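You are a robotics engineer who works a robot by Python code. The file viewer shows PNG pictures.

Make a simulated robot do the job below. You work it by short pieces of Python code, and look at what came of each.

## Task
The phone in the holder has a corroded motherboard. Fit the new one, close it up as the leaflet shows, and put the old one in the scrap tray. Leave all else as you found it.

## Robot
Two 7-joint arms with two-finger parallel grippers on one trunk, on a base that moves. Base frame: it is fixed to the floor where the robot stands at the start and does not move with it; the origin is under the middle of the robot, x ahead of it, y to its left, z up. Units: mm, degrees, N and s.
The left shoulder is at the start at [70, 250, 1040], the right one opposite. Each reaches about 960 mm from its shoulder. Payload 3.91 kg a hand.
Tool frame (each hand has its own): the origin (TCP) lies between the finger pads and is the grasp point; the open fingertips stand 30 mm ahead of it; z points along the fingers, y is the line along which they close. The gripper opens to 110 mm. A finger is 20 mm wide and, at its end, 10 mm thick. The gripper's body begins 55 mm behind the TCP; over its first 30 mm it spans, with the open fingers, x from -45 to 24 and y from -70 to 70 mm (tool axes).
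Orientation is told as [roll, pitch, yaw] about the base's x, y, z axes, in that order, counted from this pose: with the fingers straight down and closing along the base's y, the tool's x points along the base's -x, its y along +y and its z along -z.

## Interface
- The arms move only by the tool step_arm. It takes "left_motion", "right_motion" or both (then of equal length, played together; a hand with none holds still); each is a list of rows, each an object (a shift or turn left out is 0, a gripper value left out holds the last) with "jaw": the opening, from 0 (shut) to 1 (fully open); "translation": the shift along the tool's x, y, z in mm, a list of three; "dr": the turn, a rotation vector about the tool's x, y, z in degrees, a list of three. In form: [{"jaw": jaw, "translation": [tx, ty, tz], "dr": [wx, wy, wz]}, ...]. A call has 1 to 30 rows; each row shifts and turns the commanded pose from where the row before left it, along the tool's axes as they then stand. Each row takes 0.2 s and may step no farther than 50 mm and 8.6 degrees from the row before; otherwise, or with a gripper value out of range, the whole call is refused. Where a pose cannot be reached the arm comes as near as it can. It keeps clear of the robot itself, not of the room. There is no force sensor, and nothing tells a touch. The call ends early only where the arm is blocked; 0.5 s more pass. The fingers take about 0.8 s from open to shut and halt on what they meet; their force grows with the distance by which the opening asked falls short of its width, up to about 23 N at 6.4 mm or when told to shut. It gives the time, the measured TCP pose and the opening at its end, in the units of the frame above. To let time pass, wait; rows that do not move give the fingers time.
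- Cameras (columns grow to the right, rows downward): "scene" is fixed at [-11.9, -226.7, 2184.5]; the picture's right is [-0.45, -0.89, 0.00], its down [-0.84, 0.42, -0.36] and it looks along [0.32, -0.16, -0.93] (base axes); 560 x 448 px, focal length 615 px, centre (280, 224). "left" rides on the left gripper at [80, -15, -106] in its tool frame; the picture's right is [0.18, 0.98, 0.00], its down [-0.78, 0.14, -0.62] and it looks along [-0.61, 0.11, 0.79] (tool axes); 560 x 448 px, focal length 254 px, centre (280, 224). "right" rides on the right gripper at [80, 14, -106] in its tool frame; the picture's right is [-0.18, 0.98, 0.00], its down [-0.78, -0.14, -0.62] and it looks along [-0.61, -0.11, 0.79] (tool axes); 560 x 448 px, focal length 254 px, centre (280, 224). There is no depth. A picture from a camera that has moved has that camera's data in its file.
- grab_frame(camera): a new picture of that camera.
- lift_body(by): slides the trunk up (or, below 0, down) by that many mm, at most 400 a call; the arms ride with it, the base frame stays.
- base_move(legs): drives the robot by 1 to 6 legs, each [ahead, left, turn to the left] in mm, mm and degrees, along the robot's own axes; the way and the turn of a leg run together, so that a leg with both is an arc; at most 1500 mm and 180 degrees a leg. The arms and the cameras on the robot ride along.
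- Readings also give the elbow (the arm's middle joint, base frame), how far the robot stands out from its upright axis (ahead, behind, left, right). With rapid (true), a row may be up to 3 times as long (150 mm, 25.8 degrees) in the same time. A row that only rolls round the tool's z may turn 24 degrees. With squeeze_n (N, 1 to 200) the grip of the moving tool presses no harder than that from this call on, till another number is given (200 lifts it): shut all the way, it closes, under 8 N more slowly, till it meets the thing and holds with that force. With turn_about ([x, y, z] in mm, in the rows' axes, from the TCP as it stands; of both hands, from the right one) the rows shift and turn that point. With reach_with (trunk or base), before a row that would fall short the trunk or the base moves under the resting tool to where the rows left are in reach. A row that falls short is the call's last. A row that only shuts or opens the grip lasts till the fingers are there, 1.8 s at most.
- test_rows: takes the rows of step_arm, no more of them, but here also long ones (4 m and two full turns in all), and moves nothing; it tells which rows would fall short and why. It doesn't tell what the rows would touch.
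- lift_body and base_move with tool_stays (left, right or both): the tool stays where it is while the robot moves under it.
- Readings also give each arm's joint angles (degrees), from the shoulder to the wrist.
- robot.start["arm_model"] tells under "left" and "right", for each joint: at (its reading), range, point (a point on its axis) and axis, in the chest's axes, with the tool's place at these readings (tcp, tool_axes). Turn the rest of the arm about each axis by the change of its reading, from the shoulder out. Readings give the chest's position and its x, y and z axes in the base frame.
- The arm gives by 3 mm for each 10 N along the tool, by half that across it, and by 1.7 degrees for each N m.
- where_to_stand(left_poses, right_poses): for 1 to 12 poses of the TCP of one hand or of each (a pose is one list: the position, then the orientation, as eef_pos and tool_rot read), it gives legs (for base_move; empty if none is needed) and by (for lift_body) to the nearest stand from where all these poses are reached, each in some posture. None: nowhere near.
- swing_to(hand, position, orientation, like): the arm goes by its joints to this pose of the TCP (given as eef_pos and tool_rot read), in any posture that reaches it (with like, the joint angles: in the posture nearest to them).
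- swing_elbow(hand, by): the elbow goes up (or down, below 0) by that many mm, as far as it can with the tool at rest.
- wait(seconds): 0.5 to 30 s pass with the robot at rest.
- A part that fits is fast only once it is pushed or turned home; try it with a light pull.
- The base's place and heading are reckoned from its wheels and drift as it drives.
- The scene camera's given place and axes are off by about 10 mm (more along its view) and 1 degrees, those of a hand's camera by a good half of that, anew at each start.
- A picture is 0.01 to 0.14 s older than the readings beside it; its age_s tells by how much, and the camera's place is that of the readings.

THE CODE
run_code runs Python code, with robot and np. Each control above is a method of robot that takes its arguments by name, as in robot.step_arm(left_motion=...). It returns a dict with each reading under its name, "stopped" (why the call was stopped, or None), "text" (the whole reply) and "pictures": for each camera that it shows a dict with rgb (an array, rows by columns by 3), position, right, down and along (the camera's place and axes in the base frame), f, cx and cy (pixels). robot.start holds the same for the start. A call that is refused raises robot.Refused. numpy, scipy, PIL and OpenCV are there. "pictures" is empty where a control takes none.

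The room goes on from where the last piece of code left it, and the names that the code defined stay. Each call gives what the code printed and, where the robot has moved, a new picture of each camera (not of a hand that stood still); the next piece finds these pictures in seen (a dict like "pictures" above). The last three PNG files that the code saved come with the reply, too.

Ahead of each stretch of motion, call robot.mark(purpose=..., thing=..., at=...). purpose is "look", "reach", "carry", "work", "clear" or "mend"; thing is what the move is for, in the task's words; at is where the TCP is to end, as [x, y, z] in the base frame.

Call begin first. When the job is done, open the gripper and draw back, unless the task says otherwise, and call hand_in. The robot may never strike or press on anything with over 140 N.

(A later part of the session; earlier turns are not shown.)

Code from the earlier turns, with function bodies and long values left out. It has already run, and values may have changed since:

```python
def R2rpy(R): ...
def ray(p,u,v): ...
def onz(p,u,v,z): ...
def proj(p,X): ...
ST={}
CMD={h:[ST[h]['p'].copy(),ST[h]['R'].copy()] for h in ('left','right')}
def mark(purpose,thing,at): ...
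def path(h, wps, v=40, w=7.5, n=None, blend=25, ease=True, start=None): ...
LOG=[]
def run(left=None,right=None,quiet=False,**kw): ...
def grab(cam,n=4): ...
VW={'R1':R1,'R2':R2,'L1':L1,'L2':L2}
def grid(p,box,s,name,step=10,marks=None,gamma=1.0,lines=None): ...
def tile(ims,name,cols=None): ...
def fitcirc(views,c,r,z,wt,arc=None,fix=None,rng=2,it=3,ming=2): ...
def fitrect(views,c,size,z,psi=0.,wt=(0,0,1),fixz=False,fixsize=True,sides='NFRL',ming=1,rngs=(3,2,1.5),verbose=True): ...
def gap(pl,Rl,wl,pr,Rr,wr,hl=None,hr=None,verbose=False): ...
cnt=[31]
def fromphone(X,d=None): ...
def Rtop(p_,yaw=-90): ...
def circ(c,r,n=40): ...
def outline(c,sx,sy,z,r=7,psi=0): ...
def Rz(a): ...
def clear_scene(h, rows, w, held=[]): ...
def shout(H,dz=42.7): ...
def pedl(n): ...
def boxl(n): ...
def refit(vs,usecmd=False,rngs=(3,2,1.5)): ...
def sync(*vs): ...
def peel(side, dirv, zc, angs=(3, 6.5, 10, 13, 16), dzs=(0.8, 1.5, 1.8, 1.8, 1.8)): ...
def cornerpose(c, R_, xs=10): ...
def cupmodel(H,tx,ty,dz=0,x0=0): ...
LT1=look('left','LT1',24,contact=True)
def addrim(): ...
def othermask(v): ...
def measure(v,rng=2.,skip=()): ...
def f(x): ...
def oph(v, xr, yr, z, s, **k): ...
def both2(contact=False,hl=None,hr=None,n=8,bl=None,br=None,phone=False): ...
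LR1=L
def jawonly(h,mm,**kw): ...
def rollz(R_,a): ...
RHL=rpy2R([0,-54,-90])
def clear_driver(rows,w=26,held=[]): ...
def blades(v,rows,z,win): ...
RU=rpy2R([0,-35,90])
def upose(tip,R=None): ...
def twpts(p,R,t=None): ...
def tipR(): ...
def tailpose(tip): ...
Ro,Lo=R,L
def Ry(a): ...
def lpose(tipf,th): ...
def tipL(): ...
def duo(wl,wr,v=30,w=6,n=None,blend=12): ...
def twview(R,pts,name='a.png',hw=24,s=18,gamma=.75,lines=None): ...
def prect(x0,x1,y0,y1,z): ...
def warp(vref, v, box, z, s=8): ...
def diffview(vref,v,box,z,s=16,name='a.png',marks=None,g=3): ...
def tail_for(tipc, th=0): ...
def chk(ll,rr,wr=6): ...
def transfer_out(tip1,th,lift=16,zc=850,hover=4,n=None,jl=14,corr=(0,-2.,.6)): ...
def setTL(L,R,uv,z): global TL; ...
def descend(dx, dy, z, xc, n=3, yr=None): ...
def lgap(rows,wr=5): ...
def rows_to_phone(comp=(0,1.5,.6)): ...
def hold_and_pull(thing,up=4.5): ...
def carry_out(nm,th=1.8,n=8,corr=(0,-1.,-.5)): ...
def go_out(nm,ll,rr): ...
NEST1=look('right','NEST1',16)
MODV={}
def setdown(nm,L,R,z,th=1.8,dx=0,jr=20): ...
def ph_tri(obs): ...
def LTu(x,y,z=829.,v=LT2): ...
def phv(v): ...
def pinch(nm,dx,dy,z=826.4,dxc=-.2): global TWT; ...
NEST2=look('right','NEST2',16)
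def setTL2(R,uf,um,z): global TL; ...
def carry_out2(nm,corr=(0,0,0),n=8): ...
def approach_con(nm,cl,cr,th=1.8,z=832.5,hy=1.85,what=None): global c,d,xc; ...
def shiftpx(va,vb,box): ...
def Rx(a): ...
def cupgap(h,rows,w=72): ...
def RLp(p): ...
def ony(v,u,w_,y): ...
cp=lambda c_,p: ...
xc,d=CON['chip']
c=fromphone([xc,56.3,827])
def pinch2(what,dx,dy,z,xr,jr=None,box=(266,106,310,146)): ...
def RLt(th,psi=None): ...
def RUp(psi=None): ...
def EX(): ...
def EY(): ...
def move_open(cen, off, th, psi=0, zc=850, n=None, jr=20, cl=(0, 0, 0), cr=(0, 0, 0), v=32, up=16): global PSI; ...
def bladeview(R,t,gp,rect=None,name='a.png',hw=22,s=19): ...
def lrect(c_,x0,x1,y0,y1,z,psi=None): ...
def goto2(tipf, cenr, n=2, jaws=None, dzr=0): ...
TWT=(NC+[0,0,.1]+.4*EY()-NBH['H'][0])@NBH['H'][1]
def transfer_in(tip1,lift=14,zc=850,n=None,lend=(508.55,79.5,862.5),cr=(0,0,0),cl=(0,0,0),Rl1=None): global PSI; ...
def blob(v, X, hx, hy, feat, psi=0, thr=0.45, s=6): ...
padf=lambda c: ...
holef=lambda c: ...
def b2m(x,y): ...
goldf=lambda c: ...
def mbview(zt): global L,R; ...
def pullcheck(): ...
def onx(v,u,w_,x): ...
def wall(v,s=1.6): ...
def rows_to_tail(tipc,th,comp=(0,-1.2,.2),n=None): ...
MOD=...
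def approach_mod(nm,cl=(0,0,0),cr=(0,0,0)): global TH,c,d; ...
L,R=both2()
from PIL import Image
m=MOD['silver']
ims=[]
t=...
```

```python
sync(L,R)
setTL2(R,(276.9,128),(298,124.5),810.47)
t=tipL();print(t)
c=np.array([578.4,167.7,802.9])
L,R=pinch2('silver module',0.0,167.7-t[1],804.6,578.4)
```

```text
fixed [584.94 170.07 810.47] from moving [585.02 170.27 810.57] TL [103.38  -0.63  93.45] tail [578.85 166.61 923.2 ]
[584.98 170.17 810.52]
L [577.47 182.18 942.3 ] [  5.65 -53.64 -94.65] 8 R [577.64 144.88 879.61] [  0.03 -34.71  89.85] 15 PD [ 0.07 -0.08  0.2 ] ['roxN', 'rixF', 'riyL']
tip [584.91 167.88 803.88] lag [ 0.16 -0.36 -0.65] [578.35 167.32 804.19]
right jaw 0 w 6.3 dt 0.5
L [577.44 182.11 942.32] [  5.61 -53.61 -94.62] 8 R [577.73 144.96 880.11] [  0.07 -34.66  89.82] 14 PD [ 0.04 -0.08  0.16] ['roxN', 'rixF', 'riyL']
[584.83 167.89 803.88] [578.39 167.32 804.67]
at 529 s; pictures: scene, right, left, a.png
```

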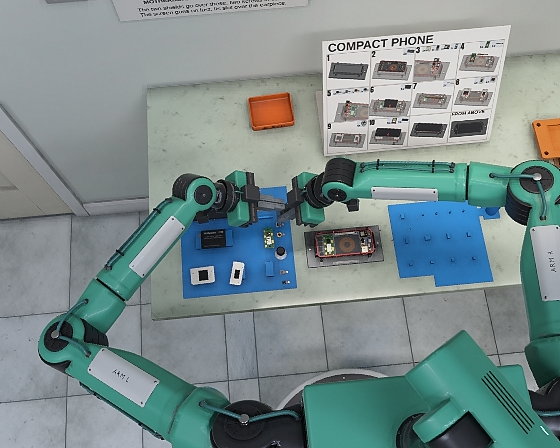

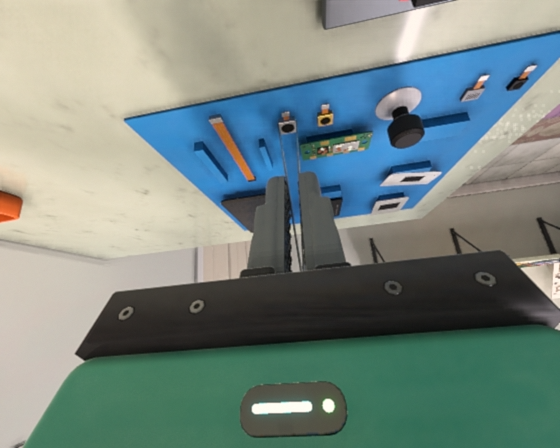

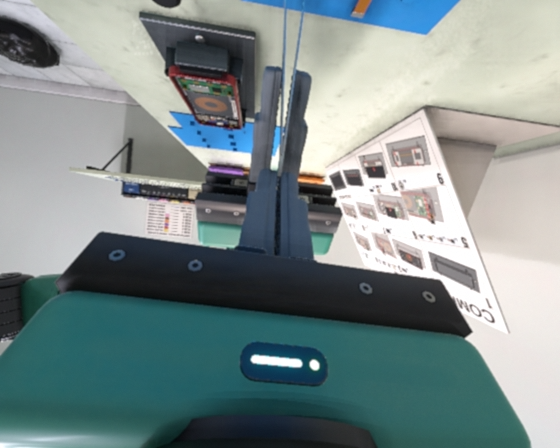

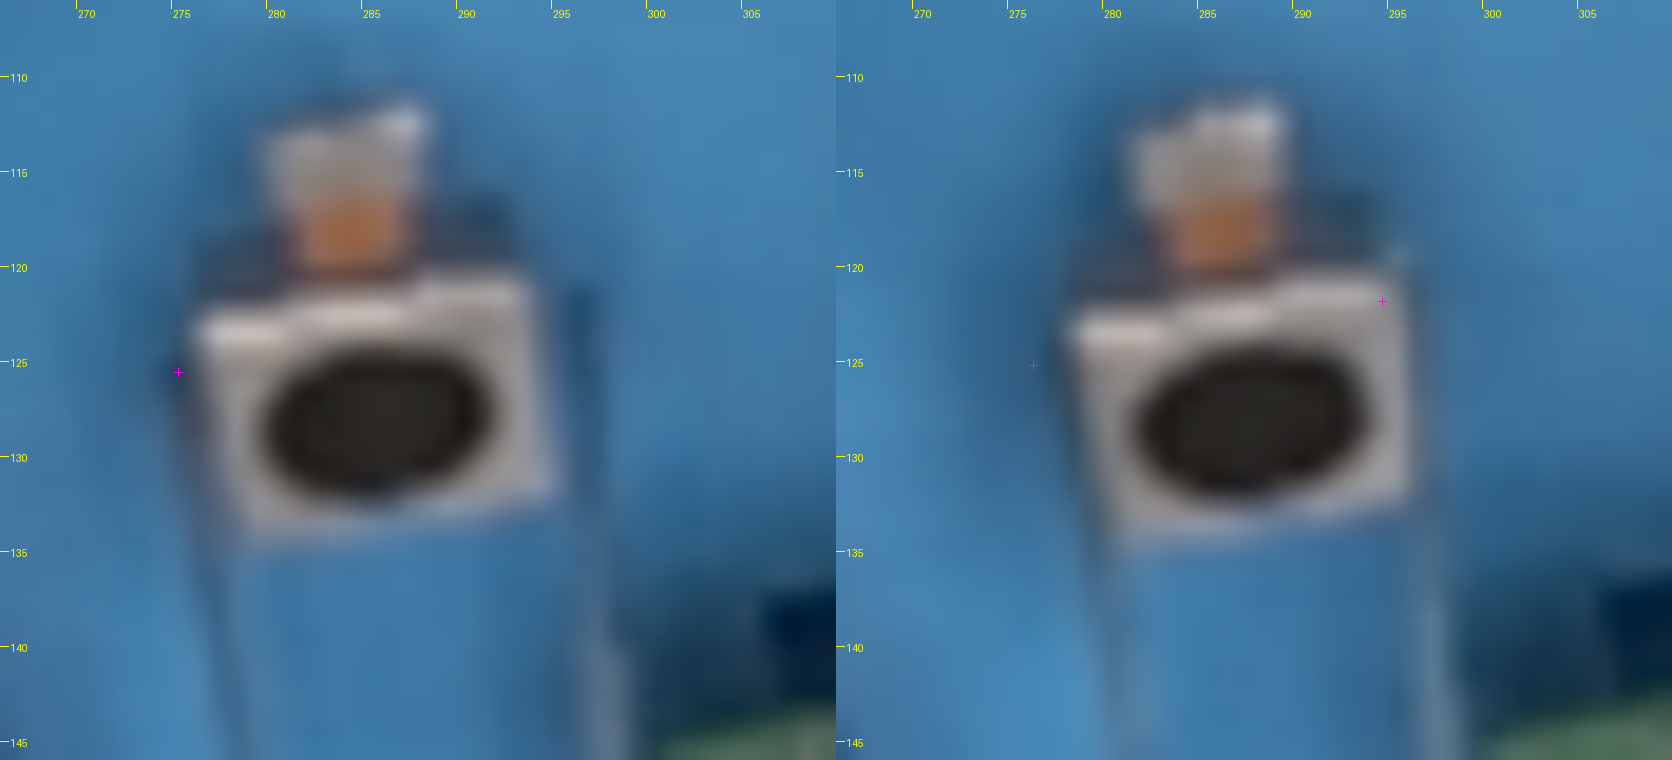

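```python
print(type(LT1),type(NEST2),type(LR1),type(Ro))
x=fitrect([R],(577.5,167.7),(11.7,11.9),807.1,wt=(1,0,0),fixz=True,fixsize=False)
xc=fitcirc([R],(577.5,167.7),4,807.3,(-1,-1,-1),fix={3:807.3});print(xc)
def mrect(nm,z=None):
    m=MOD[nm];cx,cy=m['c'];sx,sy=m['s'];return np.array([[cx-sx/2,cy-sy/2,0],[cx+sx/2,cy-sy/2,0],[cx+sx/2,cy+sy/2,0],[cx-sx/2,cy+sy/2,0],[cx-sx/2,cy-sy/2,0]])+[0,0,825.8+m['h'] if z is None else z]
ims=[oph(v,(478,540),(55,88),z,14,step=5,gamma=.7,lines=[mrect(n) for n in MOD]) for v,z in ((LT1,830),(NEST1,826.5),(NEST2,826.5))]
tile(ims,'a.png')
print(LT1['position'],NEST1['position'],NEST2['position'])
```

```text
<class 'dict'> <class 'dict'> <class 'dict'> <class 'dict'>
rect [577.28 168.43 807.1   -1.92  11.42  13.15] rms 0.1 NFRL
(array([577.26, 168.44,   4.39, 807.3 ]), np.float64(0.07781666279002941), 72)
[497.32  50.11 992.96] [426.32  14.21 926.19] [451.18  14.13 925.71]
at 529 s; pictures: a.png
```

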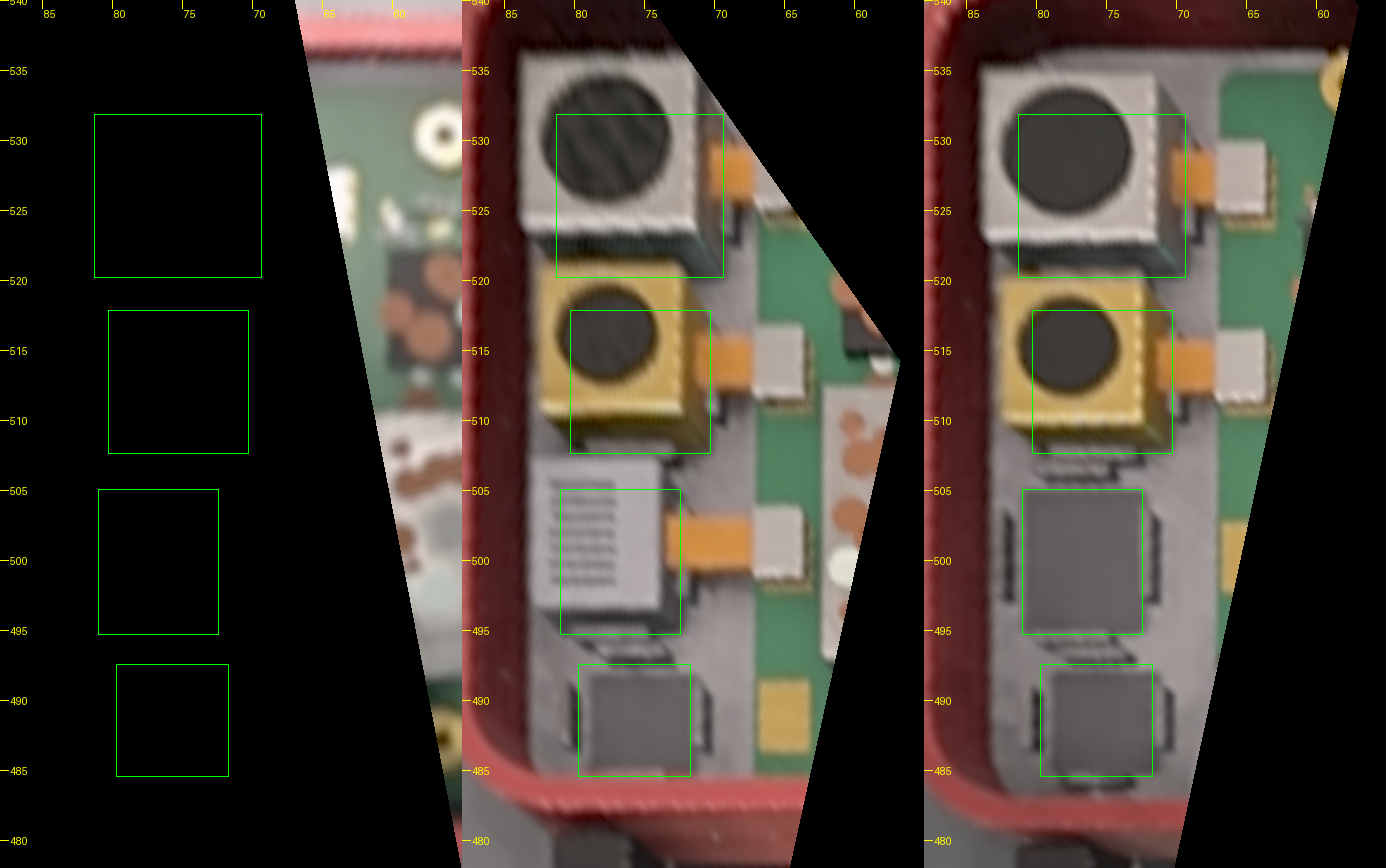

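```python
sync(L,R)
HELD=R
Mc=np.array([577.3,168.1,802.9]);MT=(Mc-R['H'][0])@R['H'][1];print(MT,TWT)
seat=fromphone([526.0,75.3,825.8])
tgt=seat+[0.5,-.6,9.3]
ll,rr=transfer_in(tgt,lift=14,zc=852,cr=(0,0,0),cl=(1.2,0,1.5))
print(len(ll),[round(gap(a[0],a[1],a[2] or 72,b[0],b[1],7)) for a,b in zip(ll,rr)])
mark('carry','silver camera module, to its nest in the phone',rr[-1][0])
run(left=ll,right=rr,quiet=True)
L,R=both2();print('w',ST['right']['w'],'arrive',L['H'][0]-CMD['left'][0],R['H'][0]-CMD['right'][0])
def modview(nm,L,R,M,name='a.png'):
    m=MOD[nm];sx,sy=m['s'];top=lrect(M,-sx/2,sx/2,-sy/2,sy/2,M[2]+m['h'],0);bot=lrect(M,-sx/2,sx/2,-sy/2,sy/2,M[2],0)
    st=fromphone(mrect(nm,825.8));ims=[]
    for v,hw in ((R,24),(L,30)):
        u=proj(v,M+[0,0,1]).round().astype(int);box=(u[0]-hw,u[1]-hw,u[0]+hw,u[1]+hw)
        ims.append(grid(v,box,800/(2*hw),None,step=5,gamma=.75,lines=[proj(v,top),proj(v,st)],marks=proj(v,bot)))
    tile(ims,name)
M=R['H'][0]+R['H'][1]@MT;print('module',M,'rel seat',M-fromphone([526.0,75.3,825.8]))
modview('silver',L,R,M)
```

```text
[24.87  0.4  76.67] [24.51 -0.69 74.77]
8 [15, 15, 14, 27, 20, 12, 13, 15]
Traceback (most recent call last):
  File "code289", line 9, in <module>
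    run(left=ll,right=rr,quiet=True)
    ~~~^^^^^^^^^^^^^^^^^^^^^^^^^^^^^
  File "code6", line 63, in run
    r=upd(robot.step_arm(**a,**kw)); LOG.append(r)
          ~~~~~~~~~~~~~~^^^^^^^^^^
Refused: row 7 steps farther than a row can; nothing moved
at 529 s; pictures: scene
```

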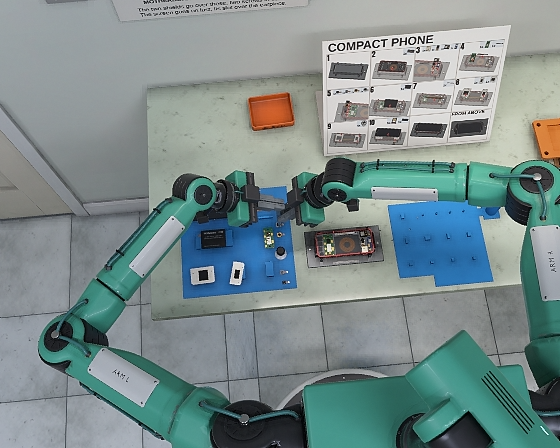

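```python
def modview(nm,L,R,M,name='a.png'):
    m=MOD[nm];sx,sy=m['s'];top=lrect(M,-sx/2,sx/2,-sy/2,sy/2,M[2]+m['h'],0);bot=lrect(M,-sx/2,sx/2,-sy/2,sy/2,M[2],0)
    st=fromphone(mrect(nm,825.8));ims=[]
    for v,hw in ((R,24),(L,30)):
        u=proj(v,M+[0,0,1]).round().astype(int);box=(u[0]-hw,u[1]-hw,u[0]+hw,u[1]+hw)
        ims.append(grid(v,box,800/(2*hw),None,step=5,gamma=.75,lines=[proj(v,top),proj(v,st)],marks=proj(v,bot)))
    tile(ims,name)
ll,rr=transfer_in(tgt,lift=14,zc=852,n=10,cr=(0,0,0),cl=(1.2,0,1.5))
print(len(ll),[round(gap(a[0],a[1],a[2] or 72,b[0],b[1],7)) for a,b in zip(ll,rr)]);print([np.round(b[0]+b[1]@TWT) for b in rr]);print([np.round(a[0]) for a in ll])
mark('carry','silver camera module, to its nest in the phone',rr[-1][0])
run(left=ll,right=rr,quiet=True)
L,R=both2();print('w',ST['right']['w'],'arrive',L['H'][0]-CMD['left'][0],R['H'][0]-CMD['right'][0])
M=R['H'][0]+R['H'][1]@MT;print('module',M,'rel seat',M-fromphone([526.0,75.3,825.8]))
modview('silver',L,R,M)
```

```text
12 [15, 15, 14, 14, 14, 22, 27, 17, 14, 12, 14, 15]
[array([578., 168., 805.]), array([578., 168., 805.]), array([578., 168., 813.]), array([576., 163., 829.]), array([572., 157., 843.]), array([567., 147., 851.]), array([559., 133., 852.]), array([551., 118., 852.]), array([543., 104., 852.]), array([535.,  90., 850.]), array([529.,  79., 842.]), array([526.,  75., 835.])]
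[array([577., 182., 942.]), array([577., 182., 942.]), array([577., 182., 951.]), array([575., 178., 966.]), array([572., 171., 981.]), array([566., 169., 984.]), array([556., 162., 966.]), array([545., 151., 945.]), array([533., 136., 924.]), array([522., 116., 903.]), array([513.,  91., 879.]), array([510.,  80., 864.])]
Traceback (most recent call last):
  File "code290", line 12, in <module>
    L,R=both2();print('w',ST['right']['w'],'arrive',L['H'][0]-CMD['left'][0],R['H'][0]-CMD['right'][0])
        ~~~~~^^
  File "code170", line 15, in both2
    v=look(h,k_,n,contact=contact in (h,'both'));v['held']=hd or []
  File "code51", line 3, in look
    v=grab(h,n); setcam(v)
                 ~~~~~~^^^
  File "code27", line 9, in setcam
    p,R=v['H'];c,Rc=MT[v['cam']];v['position']=p+R@c;A=R@Rc;v['right'],v['down'],v['along']=A.T
                    ~~^^^^^^^^^^
IndexError: only integers, slices (`:`), ellipsis (`...`), numpy.newaxis (`None`) and integer or boolean arrays are valid indices
at 533 s; pictures: scene, right, left
```

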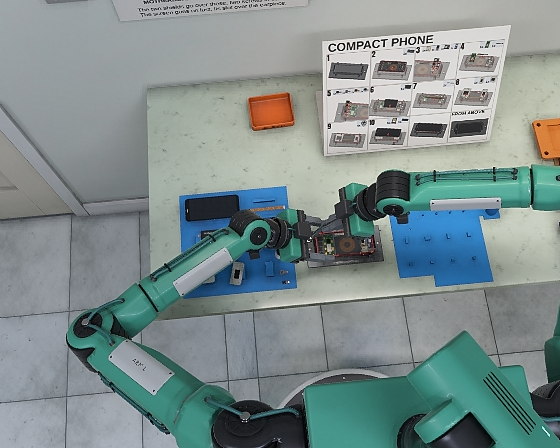

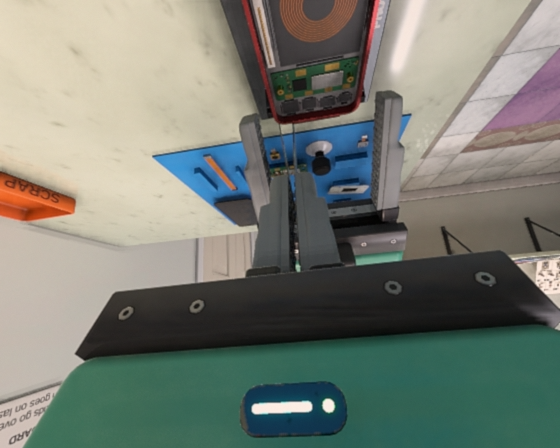

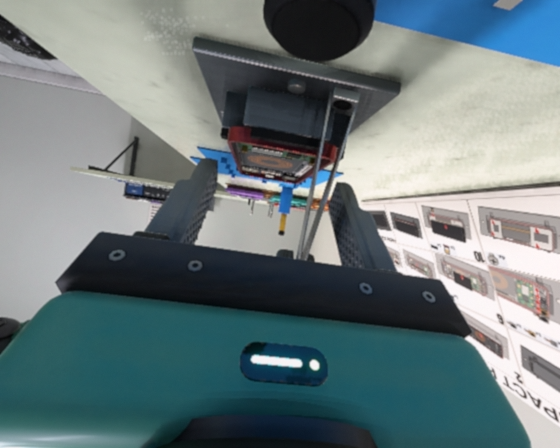

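```python
MTOOL=MT.copy()
MT={}
for h,k in (('left','L261'),('right','R261')):
    v=VW[k];p,R_=v['H'];A=np.c_[v['right'],v['down'],v['along']];MT[h]=(R_.T@(v['position']-p),R_.T@A)
print(MT)
print(LOG[-1]['stopped'],LOG[-1]['text'][:1500])
print(CMD,ST['left']['p'],ST['right']['p'],ST['right']['w'])
```

```text
{'left': (array([  80.23,  -11.59, -112.48]), array([[ 0.19, -0.77, -0.61],
       [ 0.98,  0.15,  0.11],
       [ 0.01, -0.62,  0.78]])), 'right': (array([  77.66,    7.55, -104.08]), array([[-0.18, -0.78, -0.61],
       [ 0.98, -0.13, -0.12],
       [ 0.01, -0.62,  0.79]]))}
None time_s: 533.1
left_eef_pos: [353.4, -496.8, 864.8]
left_tool_rot: [0.3, -54.2, -111.5]
left_width: 72.3
left_joint angles: [50.9, 47.5, -72.8, 108.6, 100.2, -43.5, -50.4]
left_elbow: [321.0, 7.4, 1011.4]
right_eef_pos: [361.8, -529.9, 917.1]
right_tool_rot: [-1.3, -35.5, 69.2]
right_width: 2.5
right_joint angles: [89.3, 26.4, -106.5, 105.5, 92.1, -38.9, -14.4]
right_elbow: [114.8, -921.7, 1177.1]
left joints allow a turn about the tool's z of: [120.0, -260.0]
right joints allow a turn about the tool's z of: [190.0, -150.0]
trunk travel left (down, up): [-623.0, 317.0]
robot x, y, heading: [-149.3, -386.6, -21.1]
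stands out: [581.0, 290.0, 611.0, 485.0]
chest position: [-142.6, -383.9, 1185.7]
chest axes: [[0.9331, -0.3596, -0.0035], [0.3596, 0.9331, -0.0001], [0.0033, -0.0011, 1.0]]
{'left': [array([509.75,  79.5 , 864.  ]), array([[-0.  ,  1.  ,  0.  ],
       [ 0.59,  0.  , -0.81],
       [-0.81, -0.  , -0.59]])], 'right': [array([525.69,  51.85, 910.41]), array([[-0.  , -1.  ,  0.  ],
       [-0.82,  0.  ,  0.57],
       [-0.57,  0.  , -0.82]])]} [508.69  78.38 864.8 ] [528.44  50.52 917.1 ] 2.5
at 533 s; pictures: none, as the robot has not moved
```

```python
L,R=both2();print('w',ST['right']['w'],'arrive',L['H'][0]-CMD['left'][0],R['H'][0]-CMD['right'][0])
M=R['H'][0]+R['H'][1]@MTOOL;print('module',M,'rel seat',M-fromphone([526.0,75.3,825.8]))
tile([grid(R,(245,80,335,190),9,None,step=10,gamma=.75),grid(L,(290,70,380,180),9,None,step=10,gamma=.75)],'a.png')
Image.fromarray(L['rgb']).resize((1120,896),Image.BICUBIC).save('l.png')
Image.fromarray(R['rgb']).resize((1120,896),Image.BICUBIC).save('r.png')
```

```text
L [509.49  78.86 864.27] [  0.24 -54.13 -90.32] 7 R [528.1   49.78 916.4 ] [ -1.11 -35.43  90.31] 13 PD [-0.02  0.    0.13] ['roxN', 'roxF', 'roxN', 'roxF', 'royL']
w 2.5 arrive [-0.26 -0.64  0.27] [ 2.41 -2.07  5.99]
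module [529.05  73.96 839.51] rel seat [ 3.2  -1.38 13.71]
at 533 s; pictures: a.png, l.png, r.png
```

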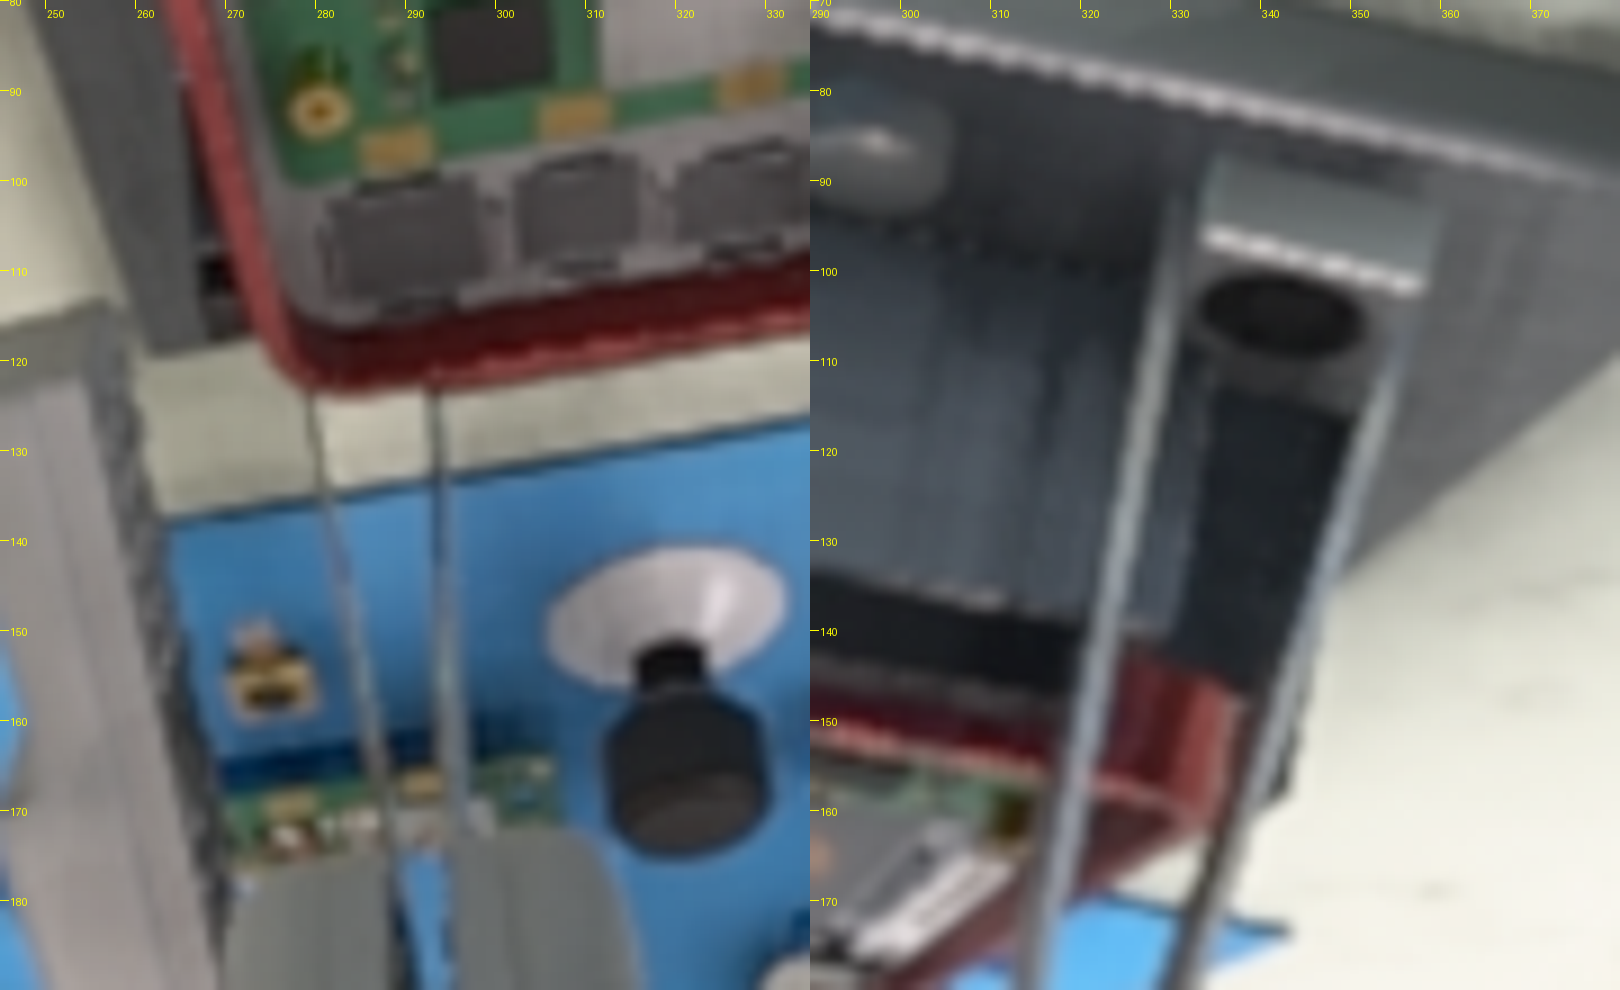

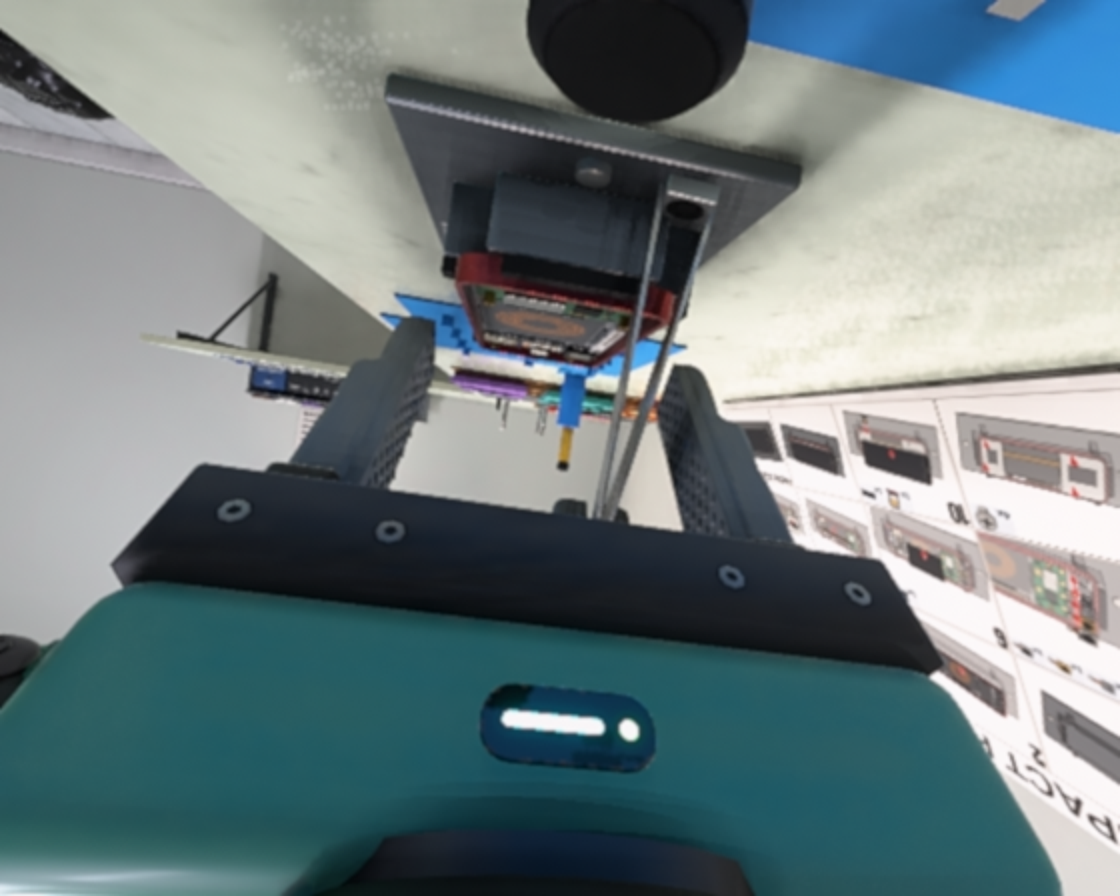

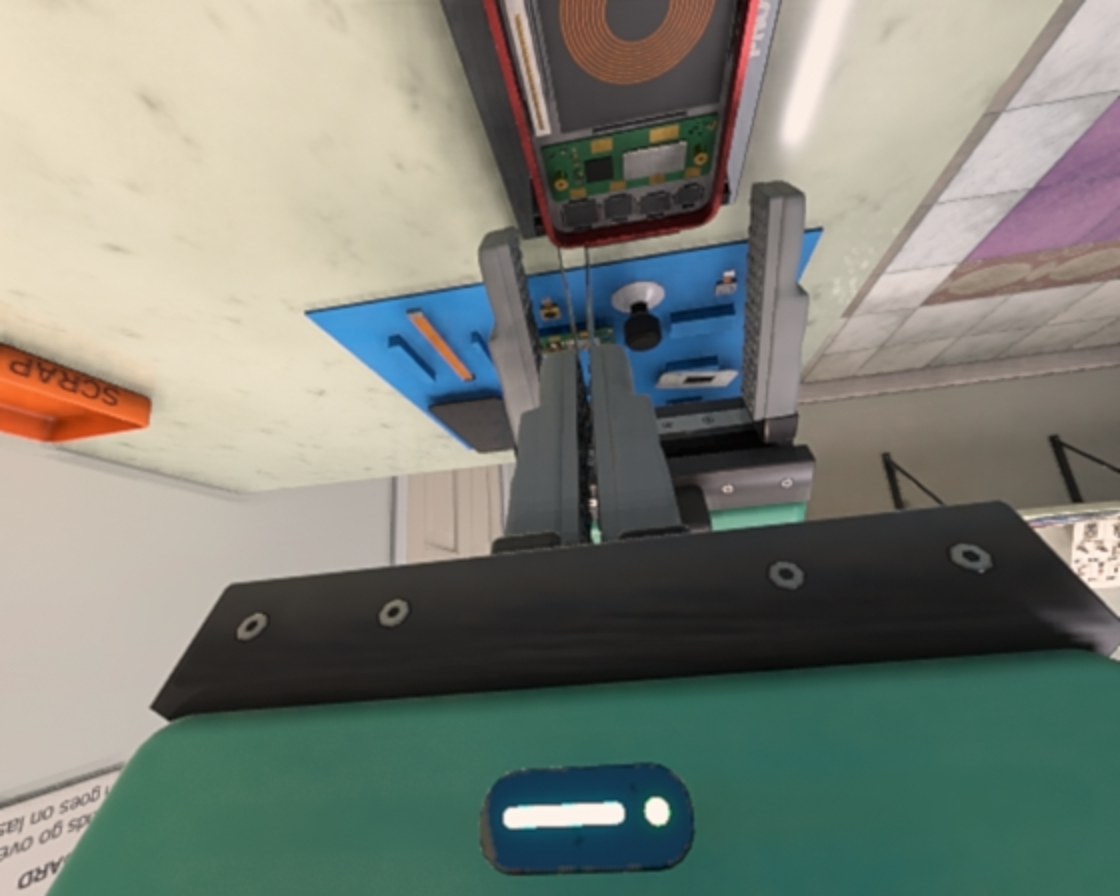

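```python
print('right TCP',R['H'][0],'tool axes',R['H'][1].T)
for z in (804.6,805.6,808.8):
    print(z,'tip -x',onz(L,330.5,91,z),'tip +x',onz(L,359,97,z),'lens',onz(L,342.3,105,z),'bottom corners',onz(L,335,87,z),onz(L,360,93,z),'top corners',onz(L,333.3,95.6,z),onz(L,358,102,z))
# blade planes
def plane(v,a,b):
    o,d1=ray(v,*a);_,d2=ray(v,*b);n=np.cross(d1,d2);n/=np.linalg.norm(n);return n,n@o
for nm,pl,pr in (('-x',((329.5,102),(315,186)),((293,124),(295,168))),('+x',((353.5,112),(331.5,186)),((279.3,124),(287,166)))):
    n1,d1=plane(L,*pl);n2,d2=plane(R,*pr);print(nm,n1,n2)
    for z in (806,840,870,900):
        A=np.array([n1[:2],n2[:2]]);print(z,np.linalg.solve(A,[d1-n1[2]*z,d2-n2[2]*z]))
tile([grid(L,(280,150,350,270),8,None,step=10,gamma=.6),grid(R,(260,160,330,280),8,None,step=10,gamma=.6)],'a.png')
S=grab('scene',8);print(proj(S,np.array([528,75,900.])))
grid(S,(290,190,380,270),12,'b.png',step=10)
```

```text
right TCP [528.1   49.78 916.4 ] tool axes [[ 0.   -0.81 -0.58]
 [-1.    0.01 -0.02]
 [ 0.02  0.58 -0.81]]
804.6 tip -x [524.81  97.7  804.6 ] tip +x [538.81  97.86 804.6 ] lens [534.61  86.54 804.6 ] bottom corners [525.61 101.96 804.6 ] [537.72 101.51 804.6 ] top corners [527.35  94.05 804.6 ] [540.38  93.   804.6 ]
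805.6 tip -x [524.37  99.68 805.6 ] tip +x [538.14  99.83 805.6 ] lens [534.01  88.7  805.6 ] bottom corners [525.16 103.86 805.6 ] [537.06 103.42 805.6 ] top corners [526.87  96.08 805.6 ] [539.69  95.05 805.6 ]
808.8 tip -x [522.96 105.98 808.8 ] tip +x [535.99 106.13 808.8 ] lens [532.08  95.59 808.8 ] bottom corners [523.71 109.94 808.8 ] [534.97 109.53 808.8 ] top corners [525.33 102.59 808.8 ] [537.46 101.61 808.8 ]
-x [-0.98 -0.22 -0.01] [ 1.   -0.08 -0.05]
806 [525.23  97.64]
840 [526.45  90.75]
870 [527.52  84.67]
900 [528.59  78.59]
+x [-0.96 -0.26 -0.12] [ 1.   -0.04  0.08]
806 [538.18  97.73]
840 [535.28  92.22]
870 [532.72  87.36]
900 [530.17  82.5 ]
[316.03 233.12]
at 533 s; pictures: a.png, b.png
```

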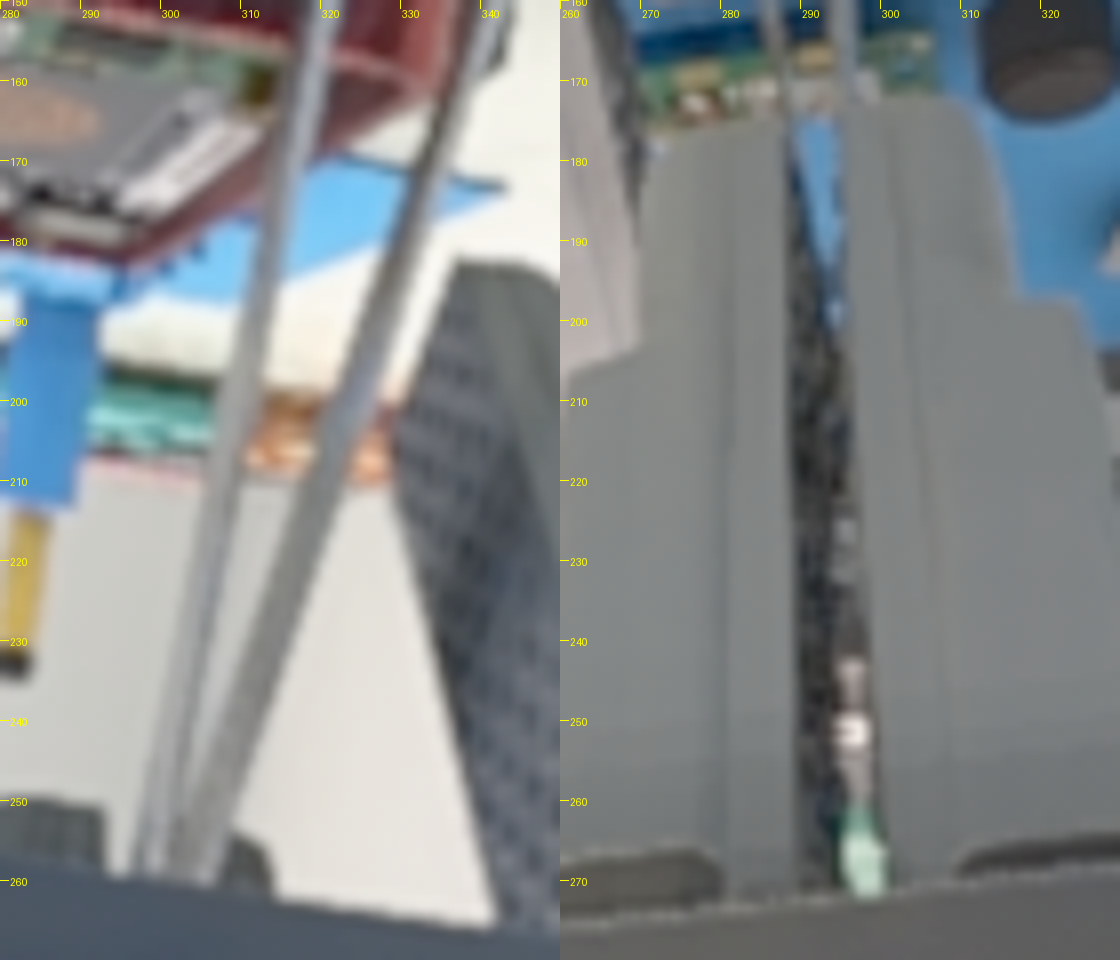

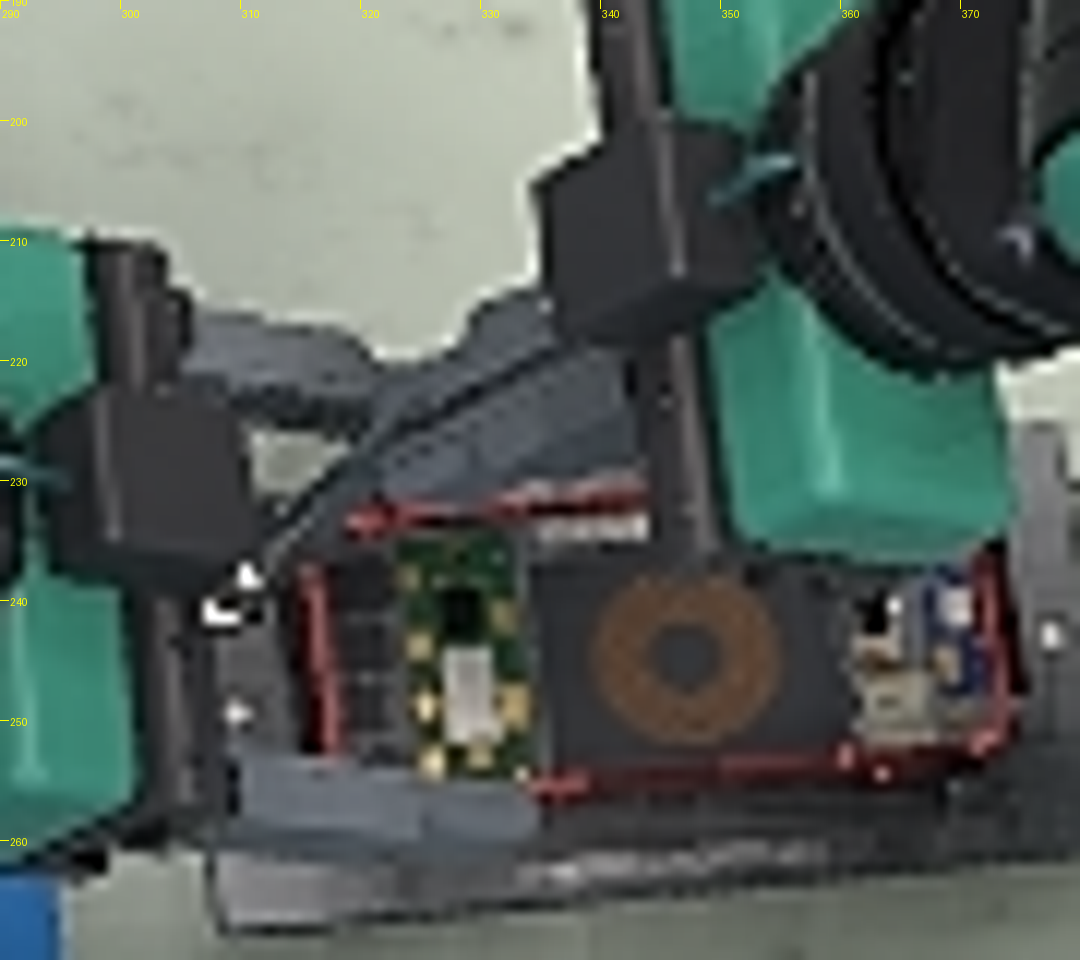

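```python
for i in range(260,cnt[0]+1):
    if 'R%d'%i in VW and 'L%d'%i in VW:
        a,b=VW['L%d'%i],VW['R%d'%i]
        print(i,a['H'][0],round(a['w'],1),'|',b['H'][0],round(b['w'],2),b['tp'])
for r in LOG[-12:]:
    print(r['time_s'],r['left_width'],r['right_width'],r['right_eef_pos'],r['stopped'])
a=VW['R262'];b=VW['R263']
tile([grid(v,(262,110,318,280),6,None,step=10,gamma=.6) for v in (VW['R255'],a,b)],'a.png')
tile([grid(v,(250,0,330,200),6,None,step=10,gamma=.6) for v in (VW['L262'],VW['L263'])],'b.png')
```

```text
260 [577.34 184.98 948.85] 1.1 | [578.23 144.44 886.12] 20.6 [579.5  145.15 886.9 ]
261 [577.31 185.01 948.88] 1.1 | [578.25 144.44 886.11] 20.6 [579.5  145.15 886.9 ]
262 [577.47 182.18 942.3 ] 1.1 | [577.64 144.88 879.61] 20.6 [577.29 145.05 879.7 ]
263 [577.44 182.11 942.32] 1.1 | [577.73 144.96 880.11] 6.3 [577.38 145.08 880.2 ]
265 [509.49  78.86 864.27] 72.3 | [528.1   49.78 916.4 ] 2.5 [528.44  50.52 917.1 ]
517.1 72.0 5.5 [346.1, -540.7, 904.1] None
517.8 72.0 5.5 [345.0, -540.7, 902.8] None
519.8 72.0 5.2 [346.3, -542.0, 901.6] None
521.1 72.0 5.2 [345.3, -540.8, 903.7] None
523.3 14.4 5.2 [346.1, -540.1, 901.8] None
524.0 1.1 5.2 [346.3, -540.0, 901.7] None
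524.6 1.1 10.2 [345.9, -540.6, 902.2] None
525.3 1.1 10.2 [345.5, -540.4, 902.7] None
527.8 1.1 20.6 [443.5, -460.0, 886.9] None
528.9 1.1 20.6 [441.4, -459.3, 879.7] None
529.4 1.1 6.3 [441.5, -459.3, 880.2] None
533.1 72.3 2.5 [361.8, -529.9, 917.1] None
at 533 s; pictures: a.png, b.png
```

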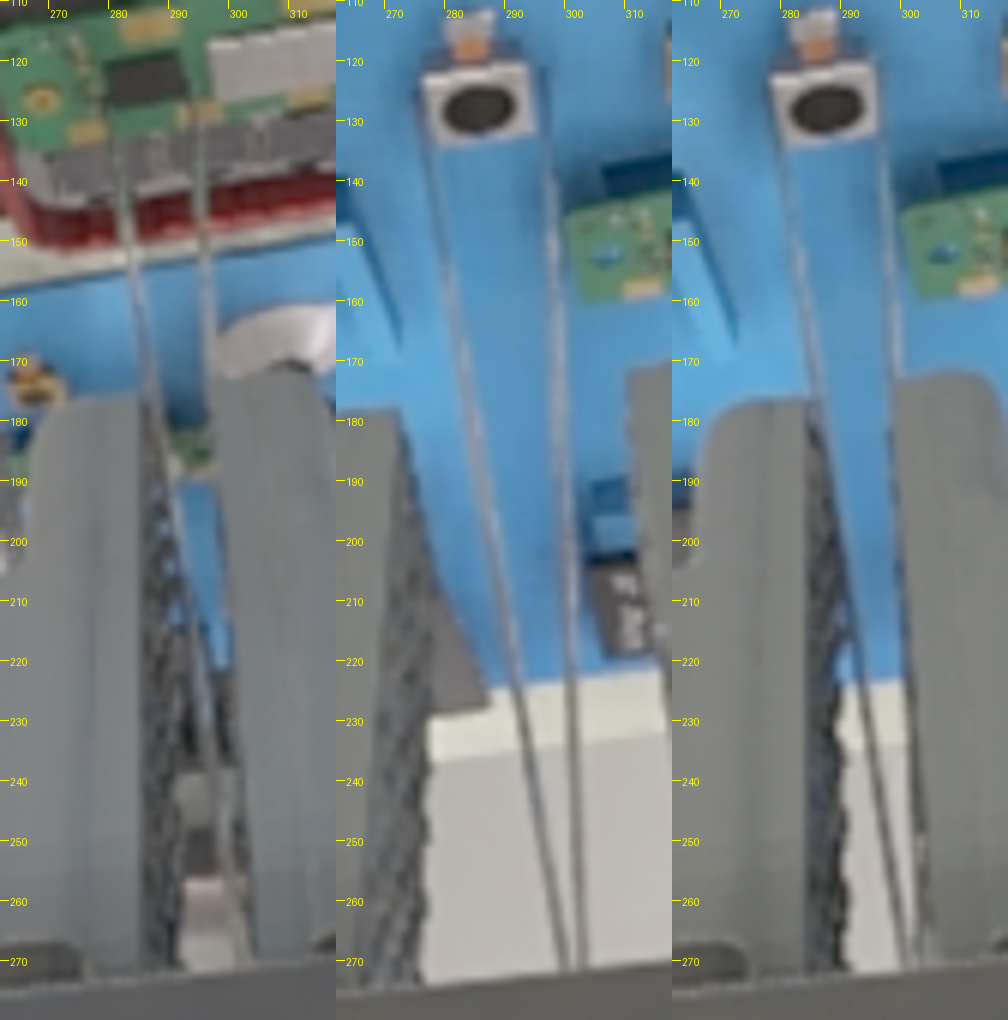

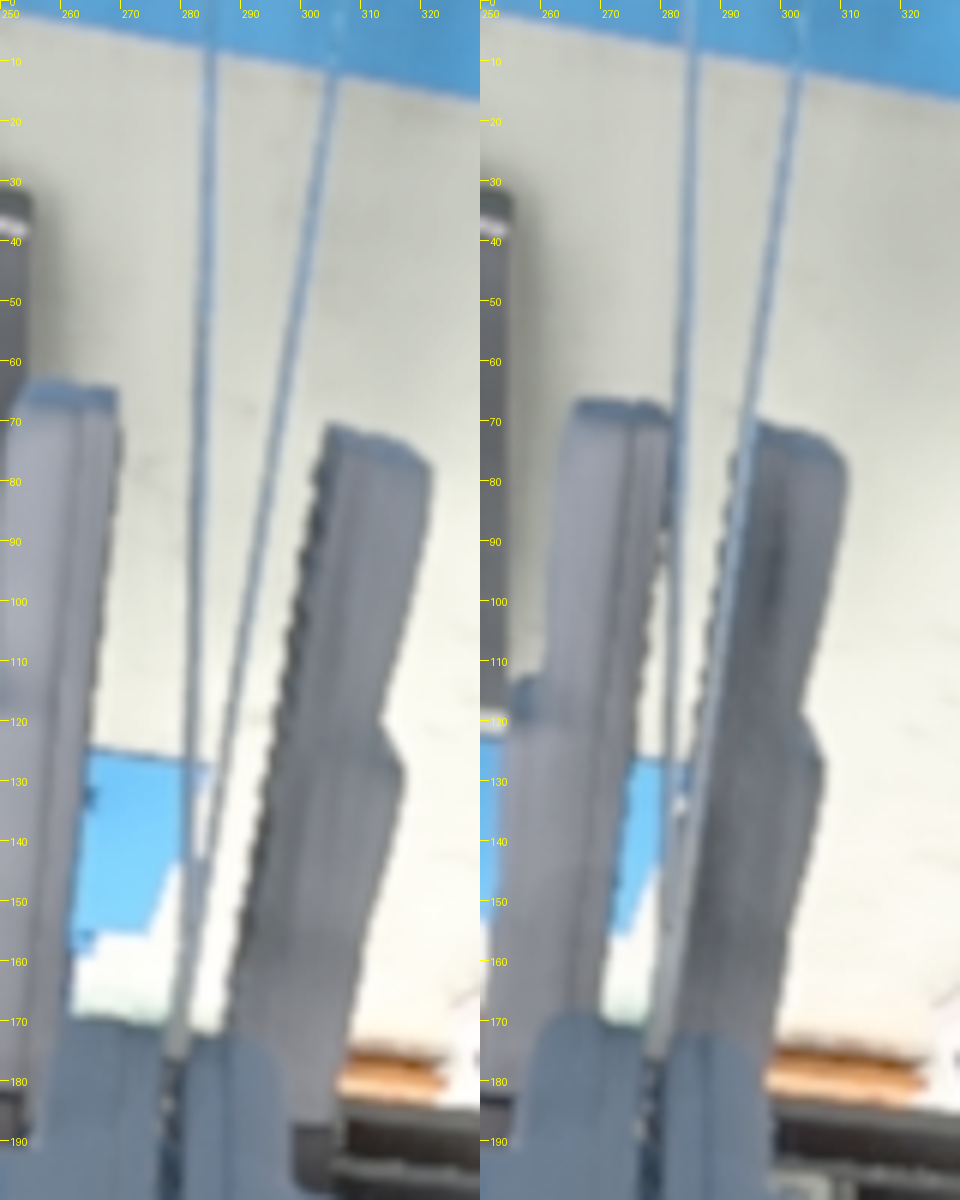

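```python
T0=np.array([531.8,97.8,804.6]);al=13.5
Rtw=Rx(al);print(Rtw@[0,0,1])
Rl=Rtw@RHL;print(R2rpy(Rl))
pl=T0+Rtw@[-1.3,-8,50]-Rl@[-10,0,30];print(pl)
sync(L)
ll=path('left',[((CMD['left'][0]+pl)/2+[3,2,2],Rx(al/2)@RHL,50),(pl,Rl,24)],v=12,w=4,blend=6)
pr=CMD['right'][0].copy();dr_=np.array([1.5,-1.2,4.4])
rr=[(pr+dr_*f,RU,None) for f in (.5,1)]
print(len(ll),[round(gap(a[0],a[1],a[2],R['H'][0],R['H'][1],2.5)) for a in ll])
mark('mend','tweezers that slid in the grip',pl)
run(left=ll,right=rr,quiet=True)
L,R=both2(contact='right');print('w',ST['right']['w'],'arrive',L['H'][0]-CMD['left'][0],R['H'][0]-CMD['right'][0])
Image.fromarray(L['rgb']).crop((200,40,380,280)).resize((900,1200),Image.BICUBIC).save('l.png')
grid(R,(245,80,335,210),9,'r.png',step=10,gamma=.75)
```

```text
[ 0.   -0.23  0.97]
[  0.  -40.5 -90. ]
[530.5  105.44 867.67]
5 [21, 24, 27, 30, 32]
L [530.67 106.77 867.36] [ -0.1  -40.52 -89.98] 8 R [527.87  50.26 915.67] [ -0.62 -35.19  90.29] 16 PD [-0.13  0.01  0.15] ['roxN', 'roxF', 'roxN', 'roxF', 'royL']
w 2.5 arrive [ 0.17  1.33 -0.31] [ 0.68 -0.39  0.86]
at 535 s; pictures: scene, left, l.png, r.png
```

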